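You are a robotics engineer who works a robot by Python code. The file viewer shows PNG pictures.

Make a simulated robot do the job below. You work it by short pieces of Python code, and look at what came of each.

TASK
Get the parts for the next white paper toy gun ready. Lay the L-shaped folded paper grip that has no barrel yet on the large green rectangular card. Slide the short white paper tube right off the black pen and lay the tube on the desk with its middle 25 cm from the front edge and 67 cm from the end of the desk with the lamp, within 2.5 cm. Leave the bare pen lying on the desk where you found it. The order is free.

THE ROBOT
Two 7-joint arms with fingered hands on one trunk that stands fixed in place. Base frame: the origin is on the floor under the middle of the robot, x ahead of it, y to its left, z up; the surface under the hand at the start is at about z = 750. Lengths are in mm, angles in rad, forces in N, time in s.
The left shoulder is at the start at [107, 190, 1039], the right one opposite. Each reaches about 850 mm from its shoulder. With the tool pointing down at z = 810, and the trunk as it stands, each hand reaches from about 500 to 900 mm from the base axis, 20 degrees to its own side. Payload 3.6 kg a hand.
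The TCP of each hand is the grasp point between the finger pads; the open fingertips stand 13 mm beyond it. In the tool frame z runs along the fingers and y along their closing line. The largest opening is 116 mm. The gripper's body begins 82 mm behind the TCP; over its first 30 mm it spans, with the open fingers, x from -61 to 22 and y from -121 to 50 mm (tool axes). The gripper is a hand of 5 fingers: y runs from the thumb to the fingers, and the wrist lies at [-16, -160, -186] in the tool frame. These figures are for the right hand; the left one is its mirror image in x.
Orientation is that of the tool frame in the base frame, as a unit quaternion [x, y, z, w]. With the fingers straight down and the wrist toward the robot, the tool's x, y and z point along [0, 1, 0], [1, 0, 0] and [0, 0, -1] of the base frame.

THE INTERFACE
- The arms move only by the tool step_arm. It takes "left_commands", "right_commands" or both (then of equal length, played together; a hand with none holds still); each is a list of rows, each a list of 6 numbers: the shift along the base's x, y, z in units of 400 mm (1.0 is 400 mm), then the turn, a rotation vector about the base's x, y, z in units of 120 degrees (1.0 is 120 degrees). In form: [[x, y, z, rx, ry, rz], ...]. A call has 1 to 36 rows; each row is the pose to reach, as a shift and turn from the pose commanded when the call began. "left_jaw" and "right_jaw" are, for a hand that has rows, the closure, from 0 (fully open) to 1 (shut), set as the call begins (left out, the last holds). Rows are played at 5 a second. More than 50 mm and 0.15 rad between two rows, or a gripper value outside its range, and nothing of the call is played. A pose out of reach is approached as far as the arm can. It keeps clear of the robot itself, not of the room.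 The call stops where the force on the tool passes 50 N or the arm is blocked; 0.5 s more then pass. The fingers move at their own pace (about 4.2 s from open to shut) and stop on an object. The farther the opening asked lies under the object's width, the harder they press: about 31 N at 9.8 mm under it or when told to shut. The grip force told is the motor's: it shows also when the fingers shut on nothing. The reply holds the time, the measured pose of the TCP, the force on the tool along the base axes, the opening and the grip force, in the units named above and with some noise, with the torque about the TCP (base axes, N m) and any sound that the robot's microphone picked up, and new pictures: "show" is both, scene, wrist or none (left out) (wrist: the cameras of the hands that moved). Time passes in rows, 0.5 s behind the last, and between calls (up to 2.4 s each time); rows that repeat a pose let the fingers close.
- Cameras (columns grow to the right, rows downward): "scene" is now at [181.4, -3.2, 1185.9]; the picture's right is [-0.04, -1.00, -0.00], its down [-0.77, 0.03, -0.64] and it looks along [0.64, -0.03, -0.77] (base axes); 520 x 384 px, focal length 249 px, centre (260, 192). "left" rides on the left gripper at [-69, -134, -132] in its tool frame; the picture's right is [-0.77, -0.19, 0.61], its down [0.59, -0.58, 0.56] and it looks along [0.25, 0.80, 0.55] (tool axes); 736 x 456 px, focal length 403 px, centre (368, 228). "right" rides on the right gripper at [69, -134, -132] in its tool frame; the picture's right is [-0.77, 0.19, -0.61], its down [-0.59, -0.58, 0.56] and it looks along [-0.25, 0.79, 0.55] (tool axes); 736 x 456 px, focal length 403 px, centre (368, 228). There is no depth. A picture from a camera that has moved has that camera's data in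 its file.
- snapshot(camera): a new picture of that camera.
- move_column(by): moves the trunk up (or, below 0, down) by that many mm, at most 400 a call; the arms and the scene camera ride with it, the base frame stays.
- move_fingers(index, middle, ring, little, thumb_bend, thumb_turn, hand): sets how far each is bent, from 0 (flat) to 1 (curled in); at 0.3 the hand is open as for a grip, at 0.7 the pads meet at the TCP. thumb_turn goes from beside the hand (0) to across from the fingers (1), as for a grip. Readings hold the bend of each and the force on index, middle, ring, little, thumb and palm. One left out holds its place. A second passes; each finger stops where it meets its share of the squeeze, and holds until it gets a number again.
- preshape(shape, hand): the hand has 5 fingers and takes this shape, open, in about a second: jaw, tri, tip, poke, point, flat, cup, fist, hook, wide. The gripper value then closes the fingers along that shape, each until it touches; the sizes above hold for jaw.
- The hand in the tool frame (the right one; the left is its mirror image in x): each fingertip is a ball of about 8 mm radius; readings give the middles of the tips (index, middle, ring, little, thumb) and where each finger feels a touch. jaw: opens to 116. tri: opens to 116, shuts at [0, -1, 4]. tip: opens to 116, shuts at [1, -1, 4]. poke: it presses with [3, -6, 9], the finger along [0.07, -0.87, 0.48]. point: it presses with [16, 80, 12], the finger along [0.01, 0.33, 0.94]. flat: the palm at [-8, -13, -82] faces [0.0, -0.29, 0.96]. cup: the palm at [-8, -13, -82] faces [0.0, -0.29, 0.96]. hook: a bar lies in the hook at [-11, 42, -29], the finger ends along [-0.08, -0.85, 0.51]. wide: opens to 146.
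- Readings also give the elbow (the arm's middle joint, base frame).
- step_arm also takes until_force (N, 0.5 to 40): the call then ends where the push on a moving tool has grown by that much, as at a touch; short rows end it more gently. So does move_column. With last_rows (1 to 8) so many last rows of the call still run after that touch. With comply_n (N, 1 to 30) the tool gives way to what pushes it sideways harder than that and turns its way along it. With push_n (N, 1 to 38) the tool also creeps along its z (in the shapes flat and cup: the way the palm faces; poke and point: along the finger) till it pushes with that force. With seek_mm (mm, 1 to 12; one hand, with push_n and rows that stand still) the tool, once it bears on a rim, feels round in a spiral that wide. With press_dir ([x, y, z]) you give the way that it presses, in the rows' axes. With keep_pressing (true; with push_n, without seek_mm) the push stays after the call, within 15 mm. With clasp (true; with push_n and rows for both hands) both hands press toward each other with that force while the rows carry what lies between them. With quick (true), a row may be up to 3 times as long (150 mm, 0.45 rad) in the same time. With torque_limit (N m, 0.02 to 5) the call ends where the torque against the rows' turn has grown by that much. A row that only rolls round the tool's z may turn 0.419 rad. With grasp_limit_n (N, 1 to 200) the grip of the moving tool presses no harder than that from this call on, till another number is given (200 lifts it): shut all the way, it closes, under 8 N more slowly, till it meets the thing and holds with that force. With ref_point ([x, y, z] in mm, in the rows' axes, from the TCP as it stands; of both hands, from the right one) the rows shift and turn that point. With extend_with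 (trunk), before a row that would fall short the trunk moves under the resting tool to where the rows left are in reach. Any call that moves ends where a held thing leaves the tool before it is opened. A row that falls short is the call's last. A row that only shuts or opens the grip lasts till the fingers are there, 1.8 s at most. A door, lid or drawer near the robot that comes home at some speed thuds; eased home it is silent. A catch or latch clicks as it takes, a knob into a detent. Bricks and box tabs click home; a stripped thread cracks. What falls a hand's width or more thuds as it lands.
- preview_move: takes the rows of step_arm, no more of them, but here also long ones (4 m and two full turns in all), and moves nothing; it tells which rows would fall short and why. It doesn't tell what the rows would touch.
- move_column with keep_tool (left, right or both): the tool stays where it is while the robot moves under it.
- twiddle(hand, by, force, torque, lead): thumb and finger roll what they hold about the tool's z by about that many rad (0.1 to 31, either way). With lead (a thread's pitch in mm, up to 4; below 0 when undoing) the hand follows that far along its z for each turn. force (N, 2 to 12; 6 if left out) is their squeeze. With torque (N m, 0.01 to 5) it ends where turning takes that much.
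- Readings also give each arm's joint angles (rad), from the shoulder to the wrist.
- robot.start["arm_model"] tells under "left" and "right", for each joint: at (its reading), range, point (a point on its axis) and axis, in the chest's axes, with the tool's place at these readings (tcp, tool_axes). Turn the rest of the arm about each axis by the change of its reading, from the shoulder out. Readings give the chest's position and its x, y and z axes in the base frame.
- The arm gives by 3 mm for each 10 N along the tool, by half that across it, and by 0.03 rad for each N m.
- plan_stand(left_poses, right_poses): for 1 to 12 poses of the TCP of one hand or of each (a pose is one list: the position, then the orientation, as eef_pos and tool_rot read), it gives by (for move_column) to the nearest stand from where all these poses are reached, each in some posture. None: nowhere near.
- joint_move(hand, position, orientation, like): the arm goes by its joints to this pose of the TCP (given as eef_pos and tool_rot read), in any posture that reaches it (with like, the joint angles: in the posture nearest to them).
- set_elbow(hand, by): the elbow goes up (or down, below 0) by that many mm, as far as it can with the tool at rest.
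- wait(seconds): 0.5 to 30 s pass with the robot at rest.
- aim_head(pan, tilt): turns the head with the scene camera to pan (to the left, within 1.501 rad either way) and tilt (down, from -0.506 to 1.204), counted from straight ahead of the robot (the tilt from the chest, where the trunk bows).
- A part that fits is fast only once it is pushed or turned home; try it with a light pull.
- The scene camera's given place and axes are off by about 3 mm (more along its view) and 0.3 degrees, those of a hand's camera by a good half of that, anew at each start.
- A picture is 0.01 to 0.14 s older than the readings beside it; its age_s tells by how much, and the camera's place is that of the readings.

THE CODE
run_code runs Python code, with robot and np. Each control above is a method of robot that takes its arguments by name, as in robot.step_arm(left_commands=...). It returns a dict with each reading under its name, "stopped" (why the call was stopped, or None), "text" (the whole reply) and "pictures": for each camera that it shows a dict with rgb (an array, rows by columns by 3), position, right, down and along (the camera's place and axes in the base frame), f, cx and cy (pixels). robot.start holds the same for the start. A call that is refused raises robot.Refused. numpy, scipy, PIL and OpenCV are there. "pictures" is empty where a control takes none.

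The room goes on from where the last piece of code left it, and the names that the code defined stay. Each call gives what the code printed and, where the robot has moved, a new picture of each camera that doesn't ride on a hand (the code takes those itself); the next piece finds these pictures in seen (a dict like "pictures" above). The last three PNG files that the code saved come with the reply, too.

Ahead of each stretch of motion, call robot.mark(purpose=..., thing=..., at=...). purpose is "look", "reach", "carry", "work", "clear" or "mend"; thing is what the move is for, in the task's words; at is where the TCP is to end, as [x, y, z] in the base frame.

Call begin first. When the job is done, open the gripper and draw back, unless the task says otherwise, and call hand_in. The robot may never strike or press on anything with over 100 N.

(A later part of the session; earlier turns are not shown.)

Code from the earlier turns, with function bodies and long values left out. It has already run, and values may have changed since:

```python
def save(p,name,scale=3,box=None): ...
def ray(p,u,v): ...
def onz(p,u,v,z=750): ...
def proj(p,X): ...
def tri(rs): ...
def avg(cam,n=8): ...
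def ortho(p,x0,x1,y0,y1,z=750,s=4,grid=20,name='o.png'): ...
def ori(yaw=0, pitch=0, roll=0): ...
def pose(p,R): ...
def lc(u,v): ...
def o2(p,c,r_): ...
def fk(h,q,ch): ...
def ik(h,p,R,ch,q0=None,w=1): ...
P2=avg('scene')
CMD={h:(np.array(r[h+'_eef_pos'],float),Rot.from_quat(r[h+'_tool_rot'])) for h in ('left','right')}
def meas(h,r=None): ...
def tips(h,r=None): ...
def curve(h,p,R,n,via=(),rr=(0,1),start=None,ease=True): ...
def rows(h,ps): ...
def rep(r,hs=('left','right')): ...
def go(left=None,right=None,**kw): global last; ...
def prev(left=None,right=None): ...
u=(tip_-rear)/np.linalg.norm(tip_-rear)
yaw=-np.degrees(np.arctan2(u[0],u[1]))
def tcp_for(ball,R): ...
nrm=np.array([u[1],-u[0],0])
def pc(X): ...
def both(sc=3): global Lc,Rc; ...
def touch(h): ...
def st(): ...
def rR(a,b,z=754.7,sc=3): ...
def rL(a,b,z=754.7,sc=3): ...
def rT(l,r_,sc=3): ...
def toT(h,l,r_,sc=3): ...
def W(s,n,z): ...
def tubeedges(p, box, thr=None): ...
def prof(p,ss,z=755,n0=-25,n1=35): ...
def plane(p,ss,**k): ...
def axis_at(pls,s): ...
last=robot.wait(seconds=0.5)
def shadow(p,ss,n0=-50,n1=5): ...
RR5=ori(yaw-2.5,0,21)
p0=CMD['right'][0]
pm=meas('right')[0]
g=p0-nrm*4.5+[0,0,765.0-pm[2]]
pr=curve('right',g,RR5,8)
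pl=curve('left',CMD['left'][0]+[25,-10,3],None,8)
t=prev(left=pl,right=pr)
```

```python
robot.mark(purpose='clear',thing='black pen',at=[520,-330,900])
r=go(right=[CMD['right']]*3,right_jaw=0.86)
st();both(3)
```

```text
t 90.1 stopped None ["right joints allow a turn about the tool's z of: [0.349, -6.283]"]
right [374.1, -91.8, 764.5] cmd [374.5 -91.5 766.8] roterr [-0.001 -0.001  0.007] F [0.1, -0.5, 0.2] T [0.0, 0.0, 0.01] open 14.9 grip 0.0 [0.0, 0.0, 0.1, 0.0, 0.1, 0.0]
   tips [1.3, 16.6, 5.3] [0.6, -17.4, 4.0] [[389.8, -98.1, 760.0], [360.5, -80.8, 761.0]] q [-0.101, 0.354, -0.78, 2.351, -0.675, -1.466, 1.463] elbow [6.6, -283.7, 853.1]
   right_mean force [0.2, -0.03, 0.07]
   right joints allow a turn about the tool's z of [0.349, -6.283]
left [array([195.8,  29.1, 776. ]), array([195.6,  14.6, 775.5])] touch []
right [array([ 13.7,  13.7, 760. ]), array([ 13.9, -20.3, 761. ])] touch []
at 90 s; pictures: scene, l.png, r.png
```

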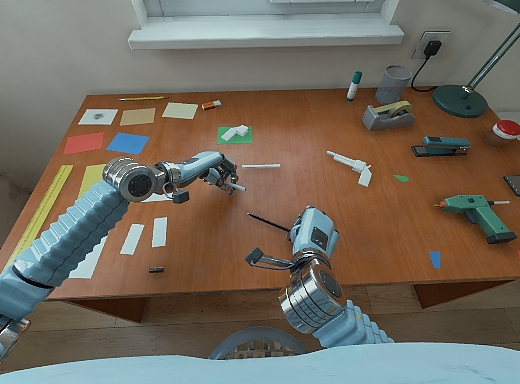

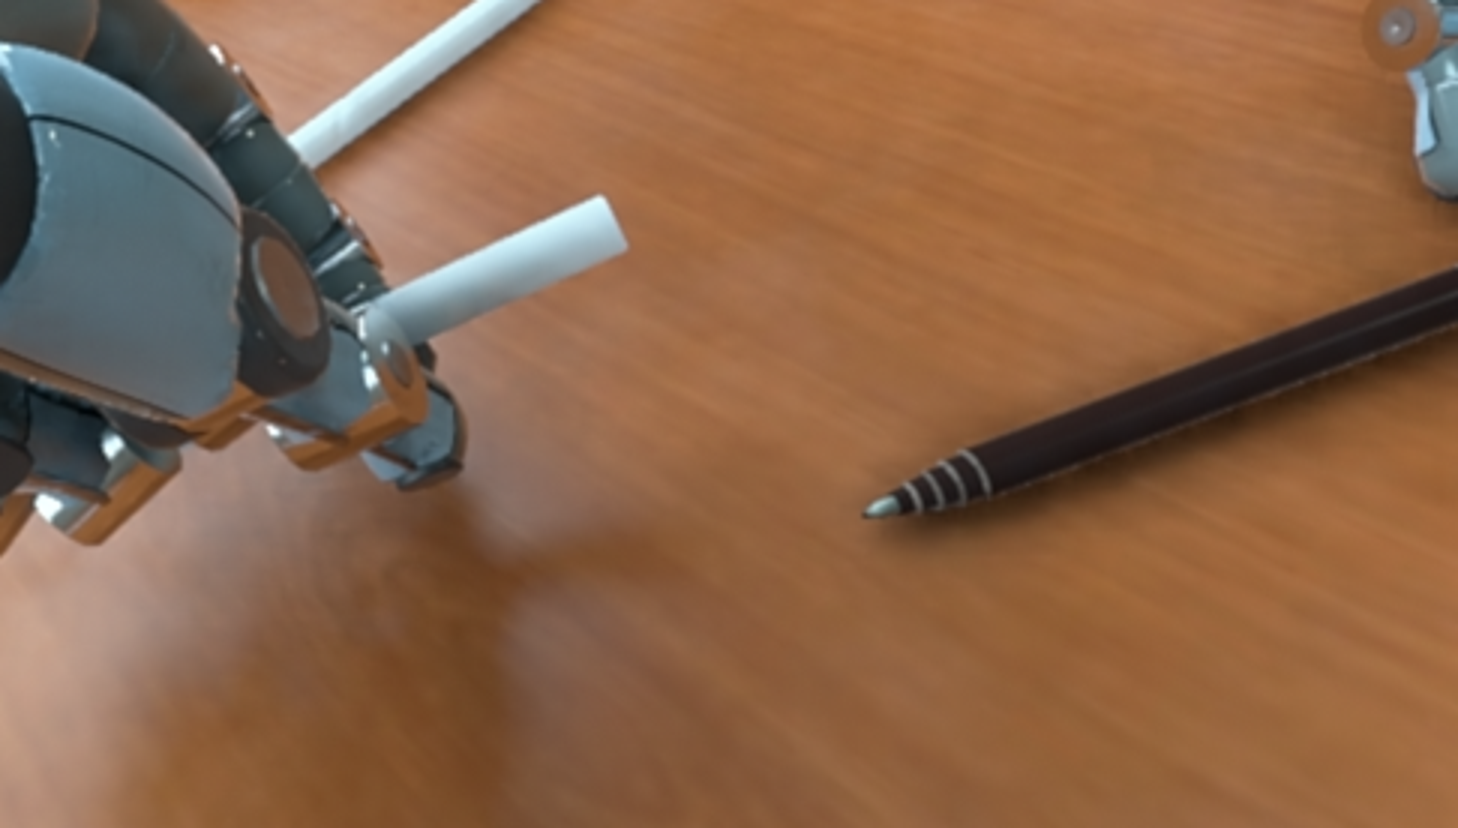

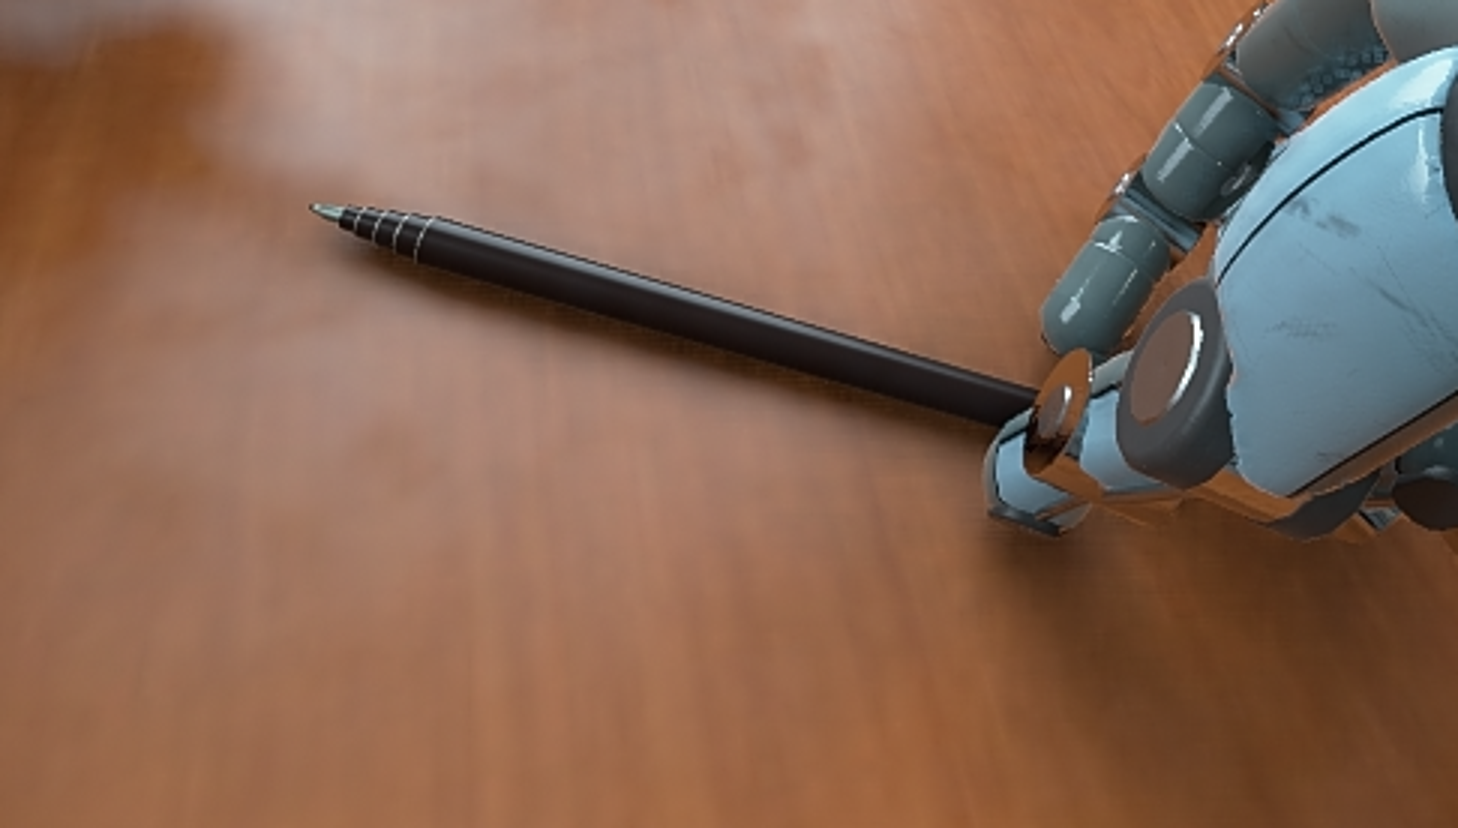

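```python
print('pen',rR(308,206,754),rR(1000,400,754))
Pc=avg('scene',8);save(Pc,'s.png',14,(200,150,270,210))
Lc=avg('left',4);Rc=avg('right',4);save(Rc,'r.png',2)
for z in (780,785,790,795): print(z,onz(Lc,250+614/3,180+222/3,z),onz(Lc,250+400/3,180+320/3,z))
```

```text
pen [137.1 -10.1 754. ] [ 24.4  -3.5 754. ]
780 [482.957   8.491 780.   ] [497.24   46.418 780.   ]
785 [479.306  12.201 785.   ] [493.103  48.837 785.   ]
790 [475.656  15.912 790.   ] [488.967  51.257 790.   ]
795 [472.005  19.622 795.   ] [484.83   53.676 795.   ]
at 90 s; pictures: s.png, r.png
```

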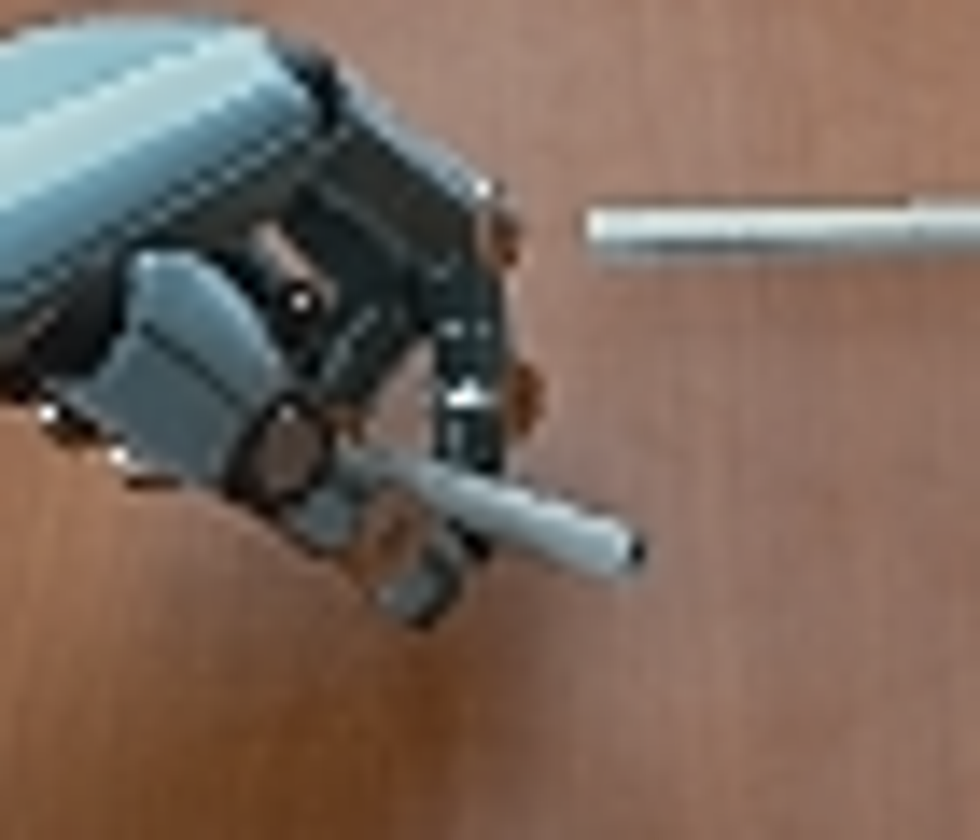

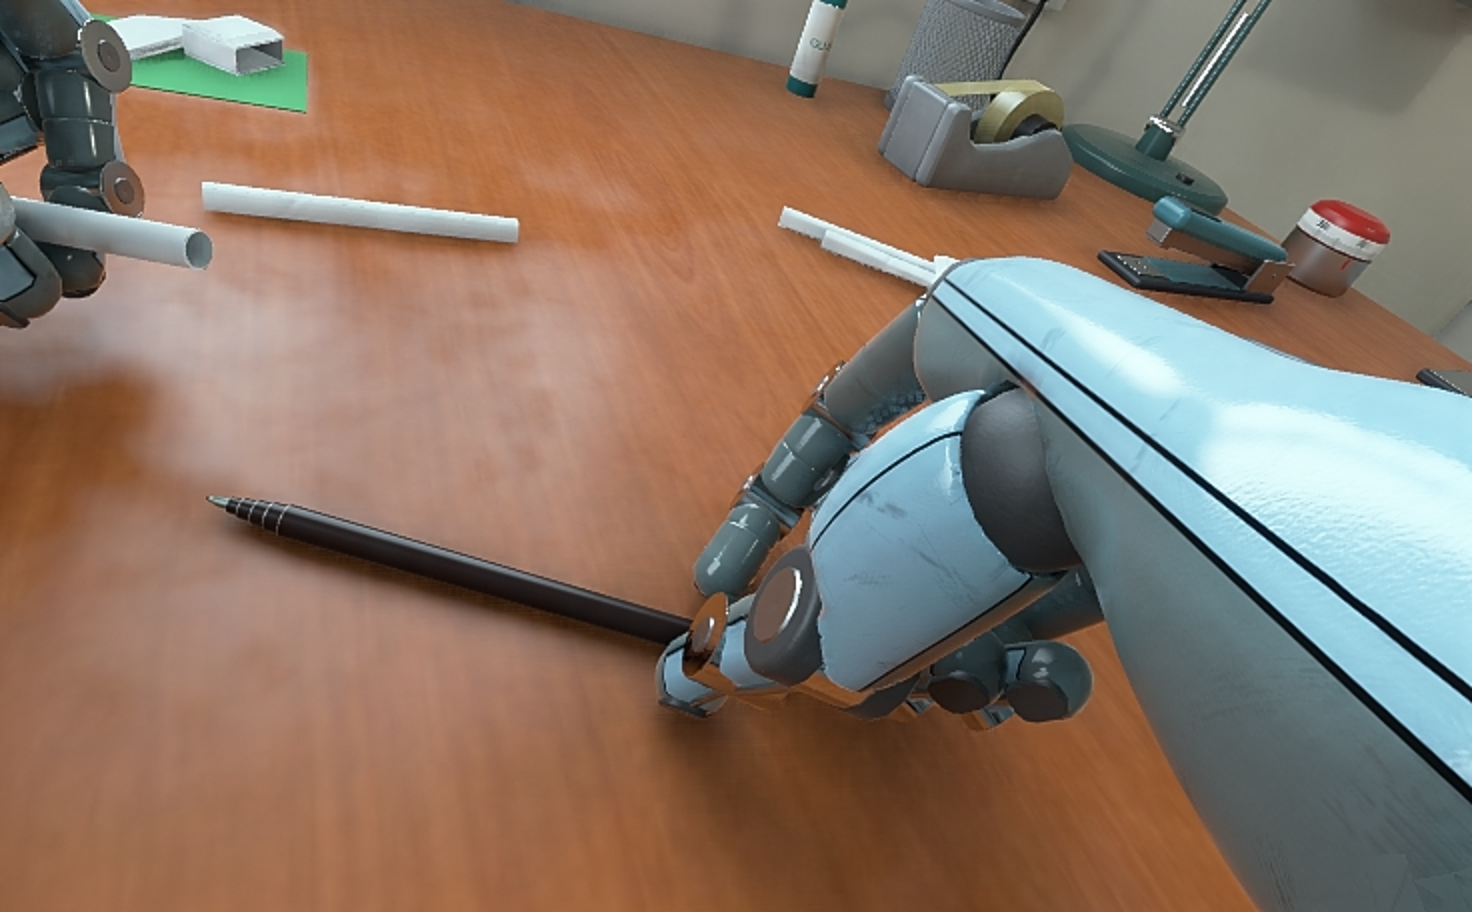

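```python
print(tri([ray(Lc,250+614/3,180+222/3),ray(Rc,99,124.5),ray(Pc,200+632/14,150+550/14)]))
p0=CMD['right'][0]
up=[(p0+[0,0,z],RR5) for z in (3,9,14)]
pr=up+curve('right',[520,-350,900],ori(5,0,10),19,via=[p0+[15,-20,24],[490,-260,815]],rr=(0.03,1),start=up[-1])
pr=pr+[pr[-1]]*4
q0=CMD['left'][0]
pl=[CMD['left']]*7+curve('left',[502.5,-146,769],None,19,via=[[500,-60,780],[502.5,-146,778]])
print([round(np.linalg.norm(a+Ra.apply([-72,-140,-138])-b-Rb.apply([72,-140,-138]))) for (a,Ra),(b,Rb) in zip(pl,pr)])
print([round(np.linalg.norm(a-b)) for (a,Ra),(b,Rb) in zip(pl,pr)])
print([b.round().tolist() for b,_ in pr])
t=prev(left=pl,right=pr)
if 'every row' in t:
    robot.mark(purpose='carry',thing='short white paper tube',at=[502.5,-146,765.5])
    r=go(left=pl,right=pr,right_jaw=0.6)
    Lc=avg('left',4);save(Lc,'l.png',2);Pc=avg('scene',6);save(Pc,'s.png',10,(260,140,360,220))
```

```text
(array([472.687,  20.013, 796.127]), [1.2176759688980305, 1.3184178619892268, 1.9168257447478758])
[158, 158, 158, 158, 159, 162, 167, 172, 177, 182, 187, 193, 200, 209, 218, 229, 239, 248, 256, 263, 266, 266, 265, 265, 265, 265]
[189, 189, 189, 189, 189, 190, 193, 194, 195, 195, 195, 196, 199, 203, 209, 216, 223, 230, 236, 241, 244, 244, 243, 243, 243, 243]
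[[374.0, -92.0, 770.0], [374.0, -92.0, 776.0], [374.0, -92.0, 781.0], [375.0, -92.0, 781.0], [376.0, -93.0, 782.0], [378.0, -96.0, 783.0], [382.0, -102.0, 784.0], [388.0, -110.0, 787.0], [396.0, -123.0, 790.0], [407.0, -139.0, 795.0], [420.0, -159.0, 801.0], [434.0, -182.0, 808.0], [449.0, -207.0, 817.0], [464.0, -233.0, 827.0], [478.0, -259.0, 839.0], [491.0, -282.0, 851.0], [501.0, -303.0, 863.0], [508.0, -320.0, 875.0], [514.0, -333.0, 885.0], [517.0, -343.0, 893.0], [519.0, -348.0, 898.0], [520.0, -350.0, 900.0], [520.0, -350.0, 900.0], [520.0, -350.0, 900.0], [520.0, -350.0, 900.0], [520.0, -350.0, 900.0]]
every row is in reach
left fingertips at the last pose, as now bent (base frame): [[504.0, -151.0, 767.0], [502.0, -112.0, 808.0], [504.0, -92.0, 812.0], [509.0, -79.0, 814.0], [492.0, -144.0, 767.0]]
right fingertips at the last pose, as now bent (base frame): [[535.0, -347.0, 894.0], [501.0, -369.0, 937.0], [496.0, -387.0, 945.0], [496.0, -399.0, 953.0], [502.0, -350.0, 895.0]]
t 95.4 stopped None ["left joints allow a turn about the tool's z of: [0.349, -0.873]", "right joints allow a turn about the tool's z of: [2.618, 0.0]"]
left [503.1, -144.7, 768.9] cmd [ 502.5 -146.   769. ] roterr [ 0.001  0.004 -0.002] F [-0.4, -0.1, 1.0] T [0.02, 0.01, 0.0] open 0.0 grip 3.1 [0.1, 0.1, 0.0, 0.0, 0.1, 0.0]
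   tips [-2.3, 3.9, 3.4] [-2.2, -10.6, 4.0] [[504.7, -149.7, 766.8], [492.1, -142.5, 766.2]] q [0.55, 0.211, -0.653, 1.669, 0.482, -0.929, 0.515] elbow [216.4, 223.0, 878.9]
   left joints allow a turn about the tool's z of [0.349, -0.873]
right [518.6, -349.8, 898.8] cmd [ 520. -350.  900.] roterr [-0.002  0.001 -0.001] F [0.0, -0.3, -0.6] T [0.0, 0.0, 0.01] open 47.5 grip 0.1 [0.0, 0.1, 0.0, 0.1, 0.1, 0.0]
   tips [0.7, 30.9, 5.3] [-0.2, -32.1, 6.0] [[549.2, -345.5, 893.7], [486.5, -351.7, 892.9]] q [0.103, 1.532, -0.185, 1.957, 1.192, -0.572, 0.578] elbow [98.5, -501.5, 1133.1]
   right joints allow a turn about the tool's z of [2.618, 0.0]
at 95 s; pictures: scene, l.png, s.png
```

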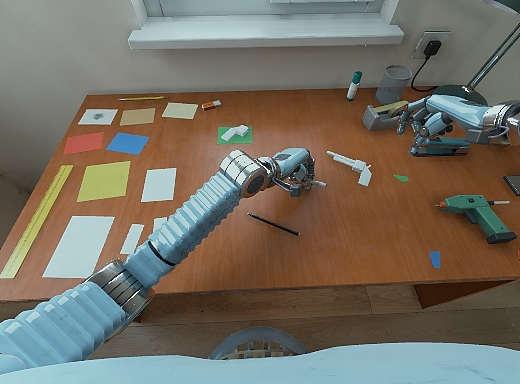

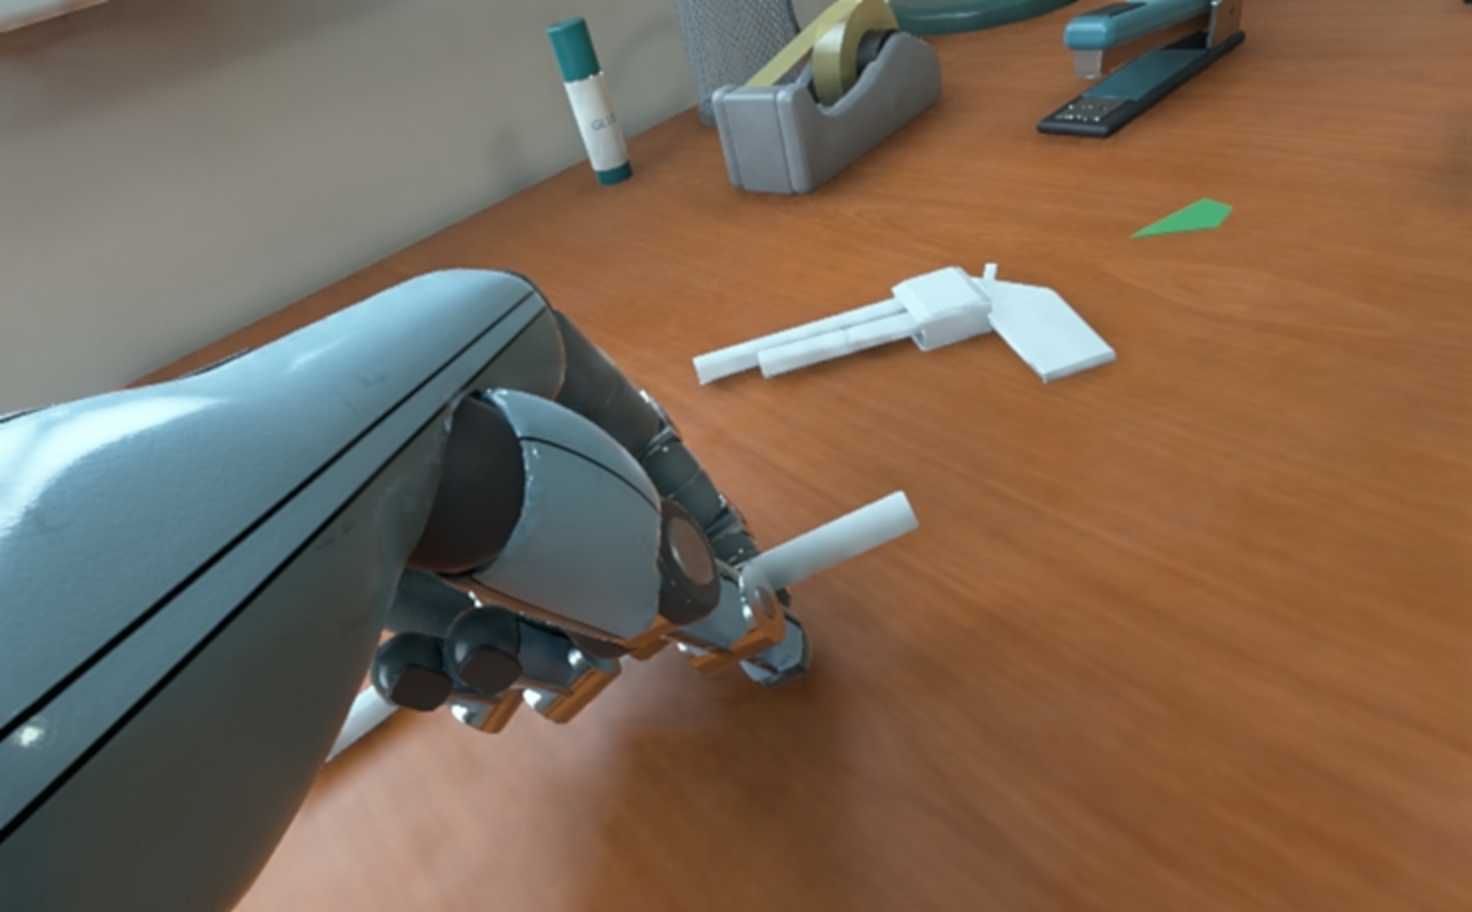

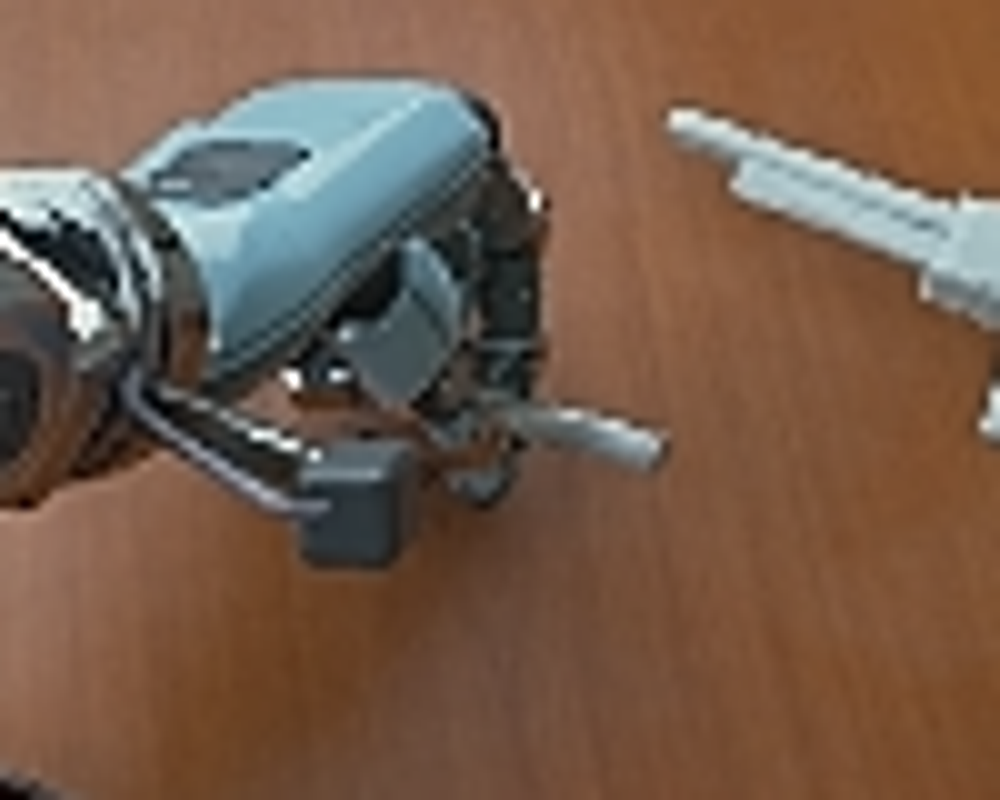

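```python
r=go(left=curve('left',CMD['left'][0]+[0.5,-1,-3.8],None,3),until_force=3)
r=go(left=[CMD['left']]*4,left_jaw=0.86)
Lc=avg('left',4);save(Lc,'l.png',2);Pc=avg('scene',6);ortho(Pc,440,560,-220,-80,z=755,s=6,grid=10)
```

```text
t 96.5 stopped None ["left joints allow a turn about the tool's z of: [0.349, -0.873]"]
left [503.5, -147.3, 766.6] cmd [ 503.  -147.   765.2] roterr [ 0.     0.005 -0.003] F [0.2, -0.2, 0.6] T [0.0, 0.02, 0.0] open 0.0 grip 2.9 [0.0, 0.1, 0.0, 0.0, 0.0, 0.0]
   tips [-2.3, 3.9, 3.4] [-2.2, -10.6, 4.0] [[505.1, -152.3, 764.5], [492.5, -145.1, 764.0]] q [0.55, 0.208, -0.654, 1.655, 0.482, -0.916, 0.51] elbow [218.5, 221.3, 880.1]
   left joints allow a turn about the tool's z of [0.349, -0.873]
t 97.8 stopped None ["left joints allow a turn about the tool's z of: [0.349, -0.873]"]
left [503.7, -147.3, 766.8] cmd [ 503.  -147.   765.2] roterr [ 0.001  0.004 -0.002] F [0.0, 0.2, -0.2] T [-0.03, 0.01, 0.02] open 15.2 grip 0.1 [0.0, 0.1, 0.0, 0.0, 0.1, 0.0]
   tips [0.2, 16.0, 4.4] [-0.3, -16.9, 4.3] [[516.6, -156.9, 762.7], [488.1, -140.5, 763.1]] q [0.55, 0.208, -0.654, 1.655, 0.482, -0.916, 0.51] elbow [218.5, 221.3, 880.1]
   left_mean force [-0.08, 0.07, 0.01]
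   left joints allow a turn about the tool's z of [0.349, -0.873]
at 98 s; pictures: scene, l.png, o.png
```

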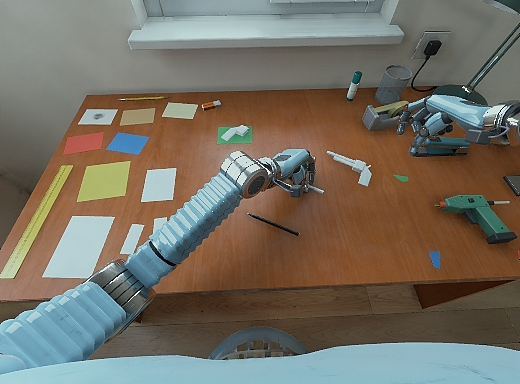

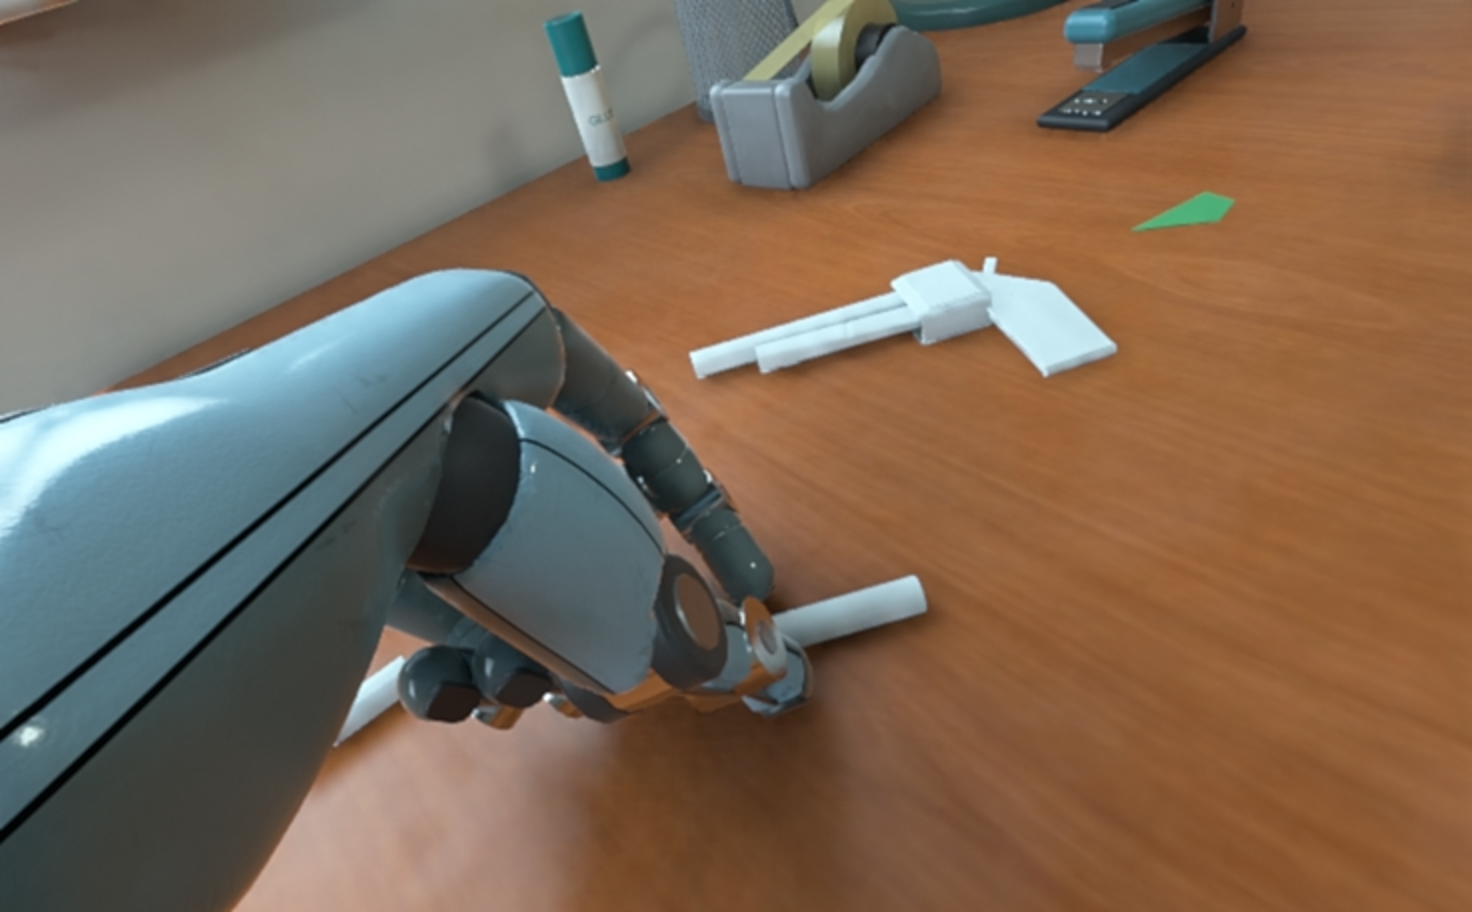

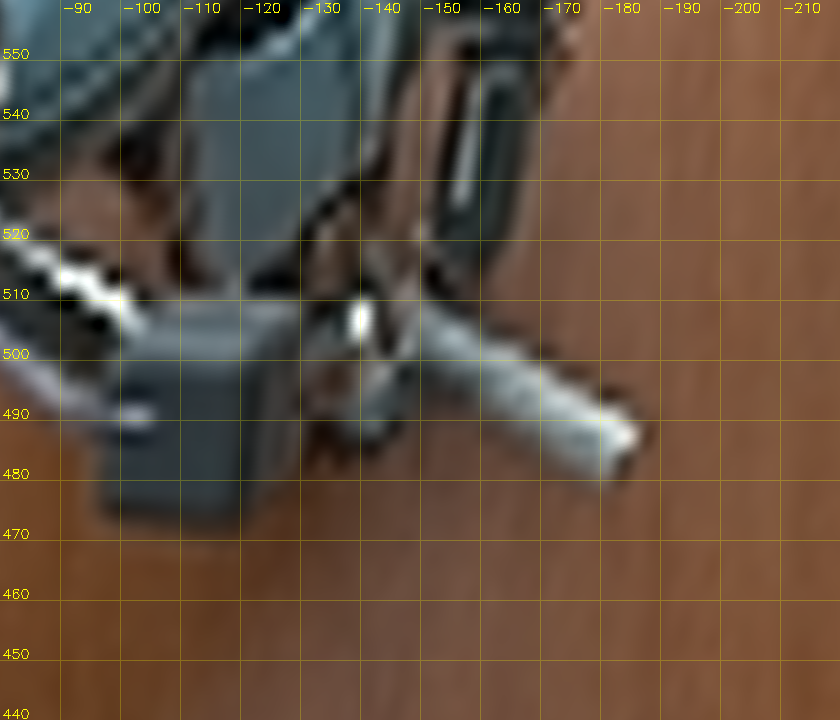

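```python
p0=CMD['left'][0]
robot.mark(purpose='clear',thing='short white paper tube',at=[530,200,915])
pl=curve('left',[530,200,915],ori(-5,0,-5),20,via=[p0+[0,0,130],[515,-20,910]],rr=(0.2,1))
t=prev(left=pl)
if 'every row' in t:
    r=go(left=pl,right=[CMD['right']]*20,left_jaw=0,right_jaw=0)
    Pc=avg('scene',8);save(Pc,'s.png',3);ortho(Pc,340,780,-240,140,z=754,s=3,grid=20)
    d=np.abs(Pc['rgb'].astype(int)-P2['rgb']).clip(0,80)*3;save(d.astype(np.uint8),'d.png',2)
```

```text
every row is in reach
left fingertips at the last pose, as now bent (base frame): [[546.0, 199.0, 912.0], [511.0, 215.0, 957.0], [507.0, 233.0, 965.0], [505.0, 245.0, 973.0], [513.0, 202.0, 912.0]]
t 102.1 stopped None ["left joints allow a turn about the tool's z of: [2.094, -0.698]", "right joints allow a turn about the tool's z of: [2.618, 0.0]"]
left [529.9, 200.3, 915.4] cmd [530. 200. 915.] roterr [-0.     0.01   0.002] F [0.5, 0.7, 0.2] T [0.0, 0.01, 0.02] open 115.4 grip 0.0 [0.0, 0.0, 0.1, 0.0, 0.0, 0.0]
   tips [1.0, 65.8, 4.3] [0.3, -67.2, 3.4] [[595.5, 195.3, 910.3], [462.9, 206.0, 912.7]] q [0.424, 0.749, -0.089, 2.218, 0.597, -1.478, 0.579] elbow [179.8, 391.0, 942.4]
   left joints allow a turn about the tool's z of [2.094, -0.698]
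right [518.9, -350.2, 899.2] cmd [ 520. -350.  900.] roterr [-0.002  0.001 -0.001] F [0.3, -0.1, -0.3] T [0.0, -0.02, -0.01] open 107.4 grip 0.0 [0.1, 0.0, 0.0, 0.0, 0.0, 0.1]
   tips [0.7, 65.6, 5.1] [-0.2, -66.8, 3.9] [[584.1, -343.0, 894.2], [452.3, -355.5, 895.4]] q [0.105, 1.532, -0.185, 1.955, 1.197, -0.571, 0.574] elbow [98.5, -501.5, 1133.1]
   right joints allow a turn about the tool's z of [2.618, 0.0]
at 104 s; pictures: scene, s.png, o.png, d.png
```

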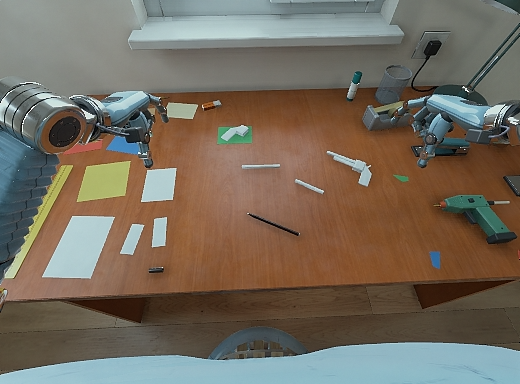

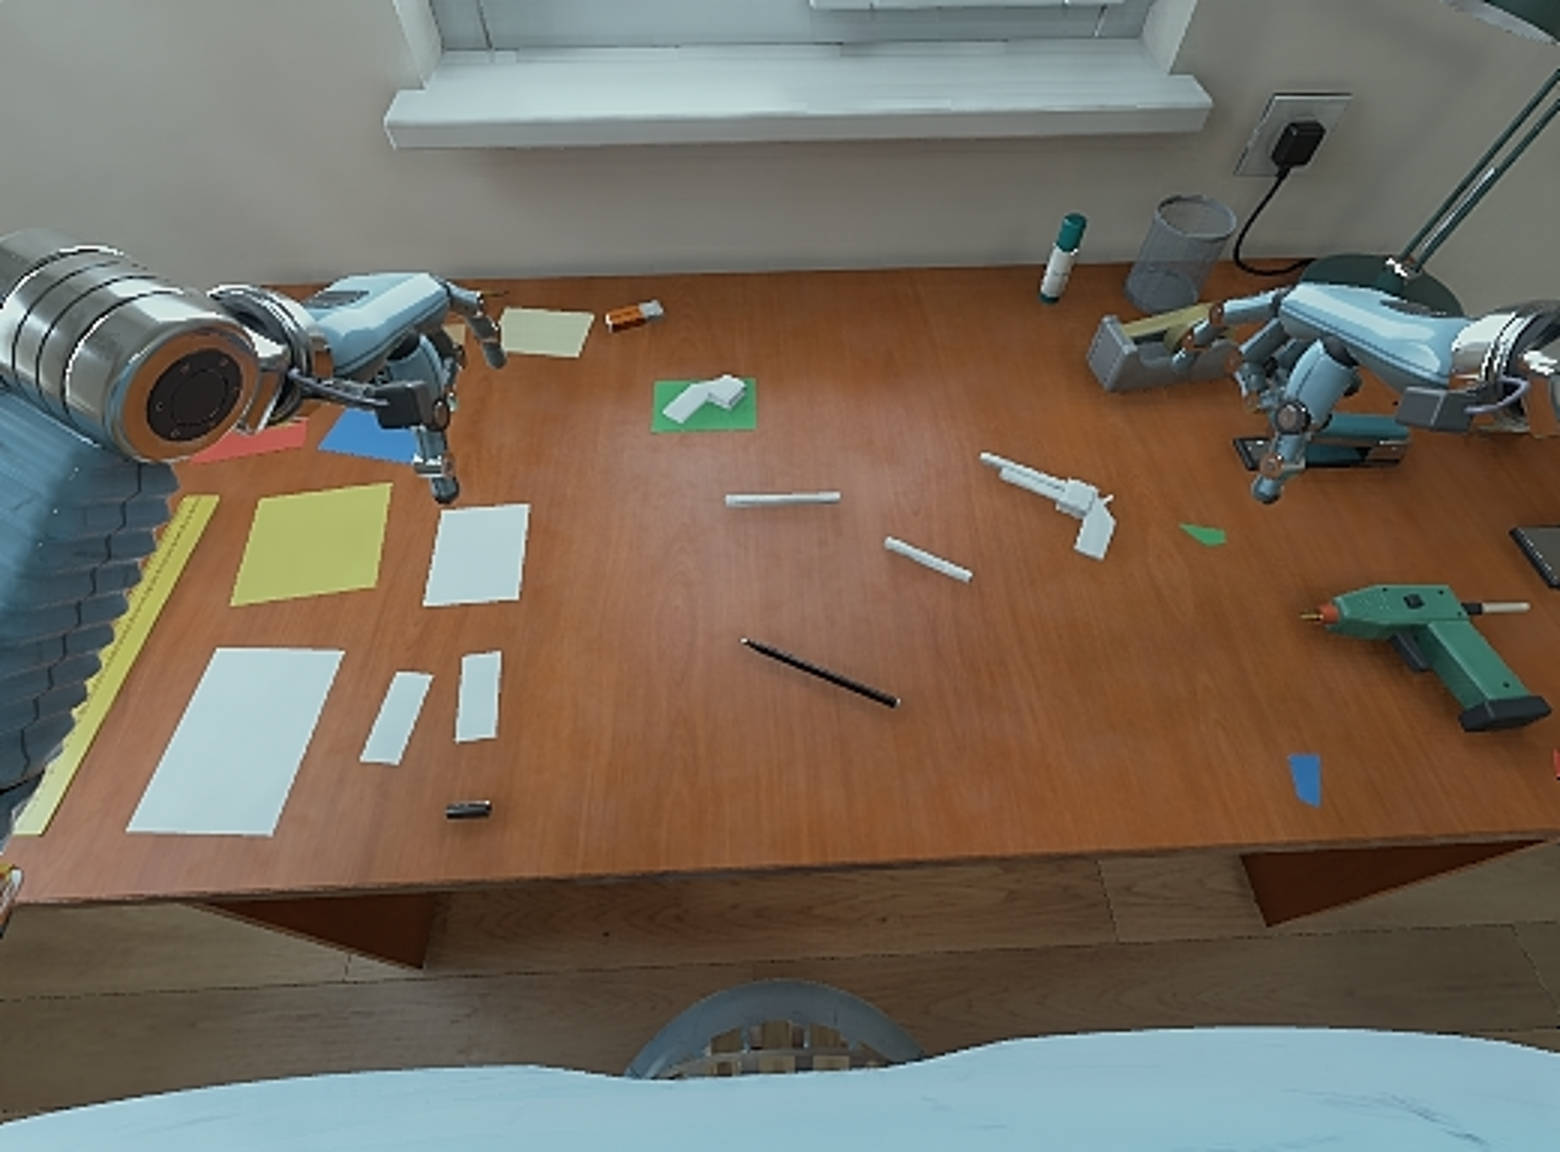

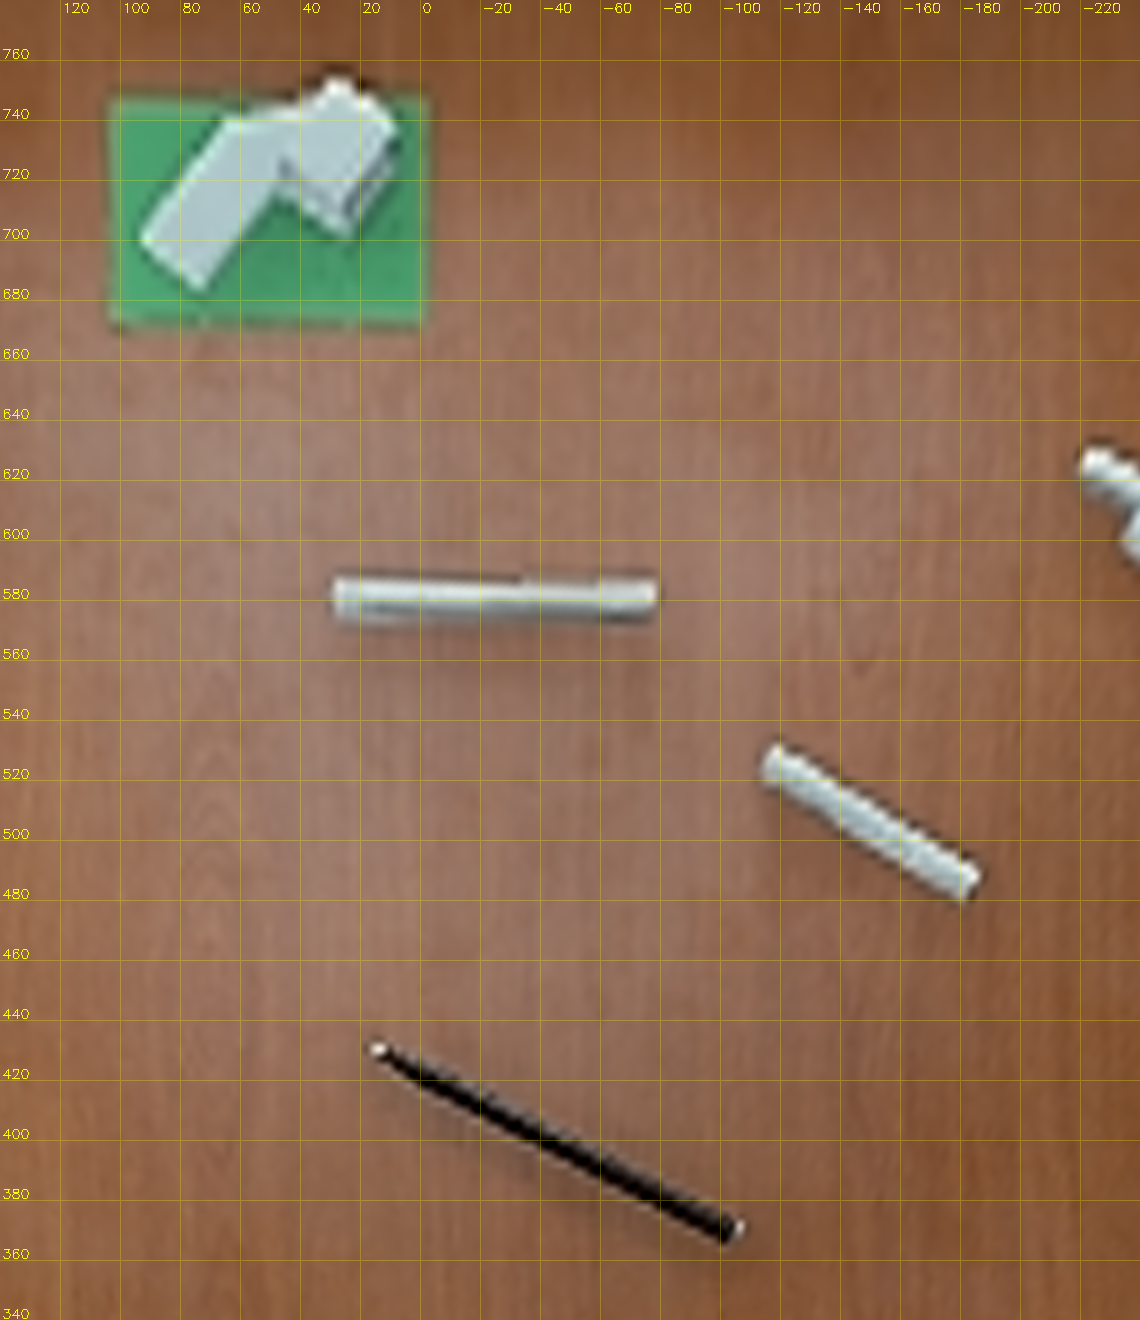

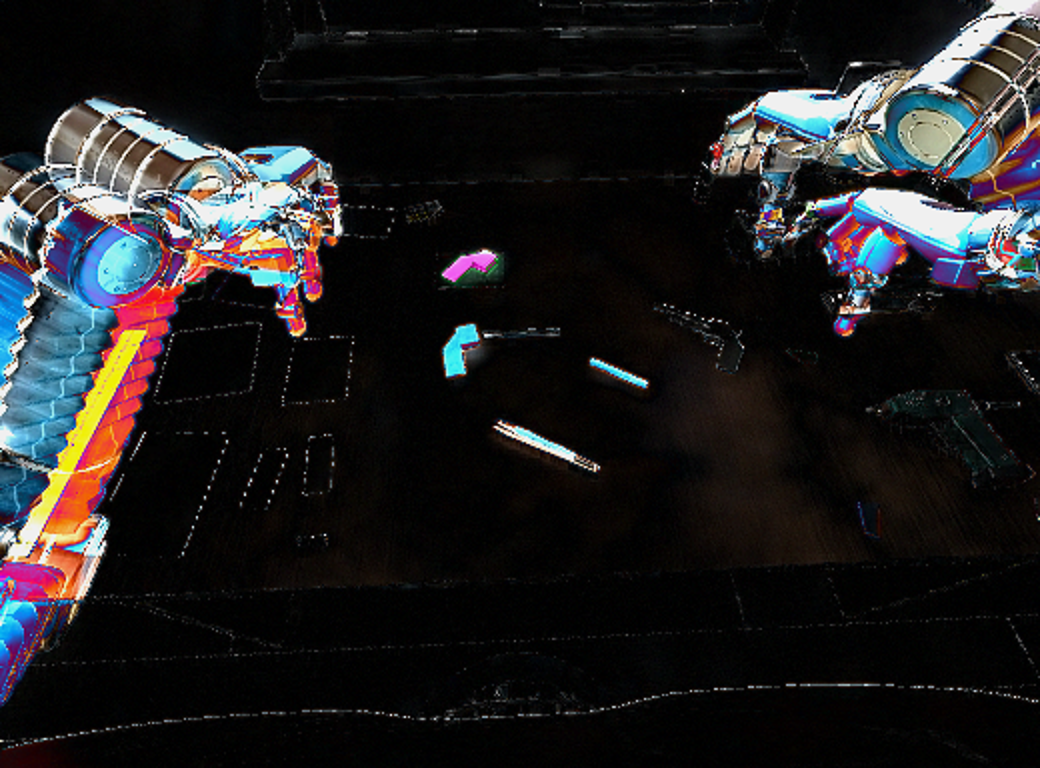

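Request:
hand_in()

```text
Handed in.
```

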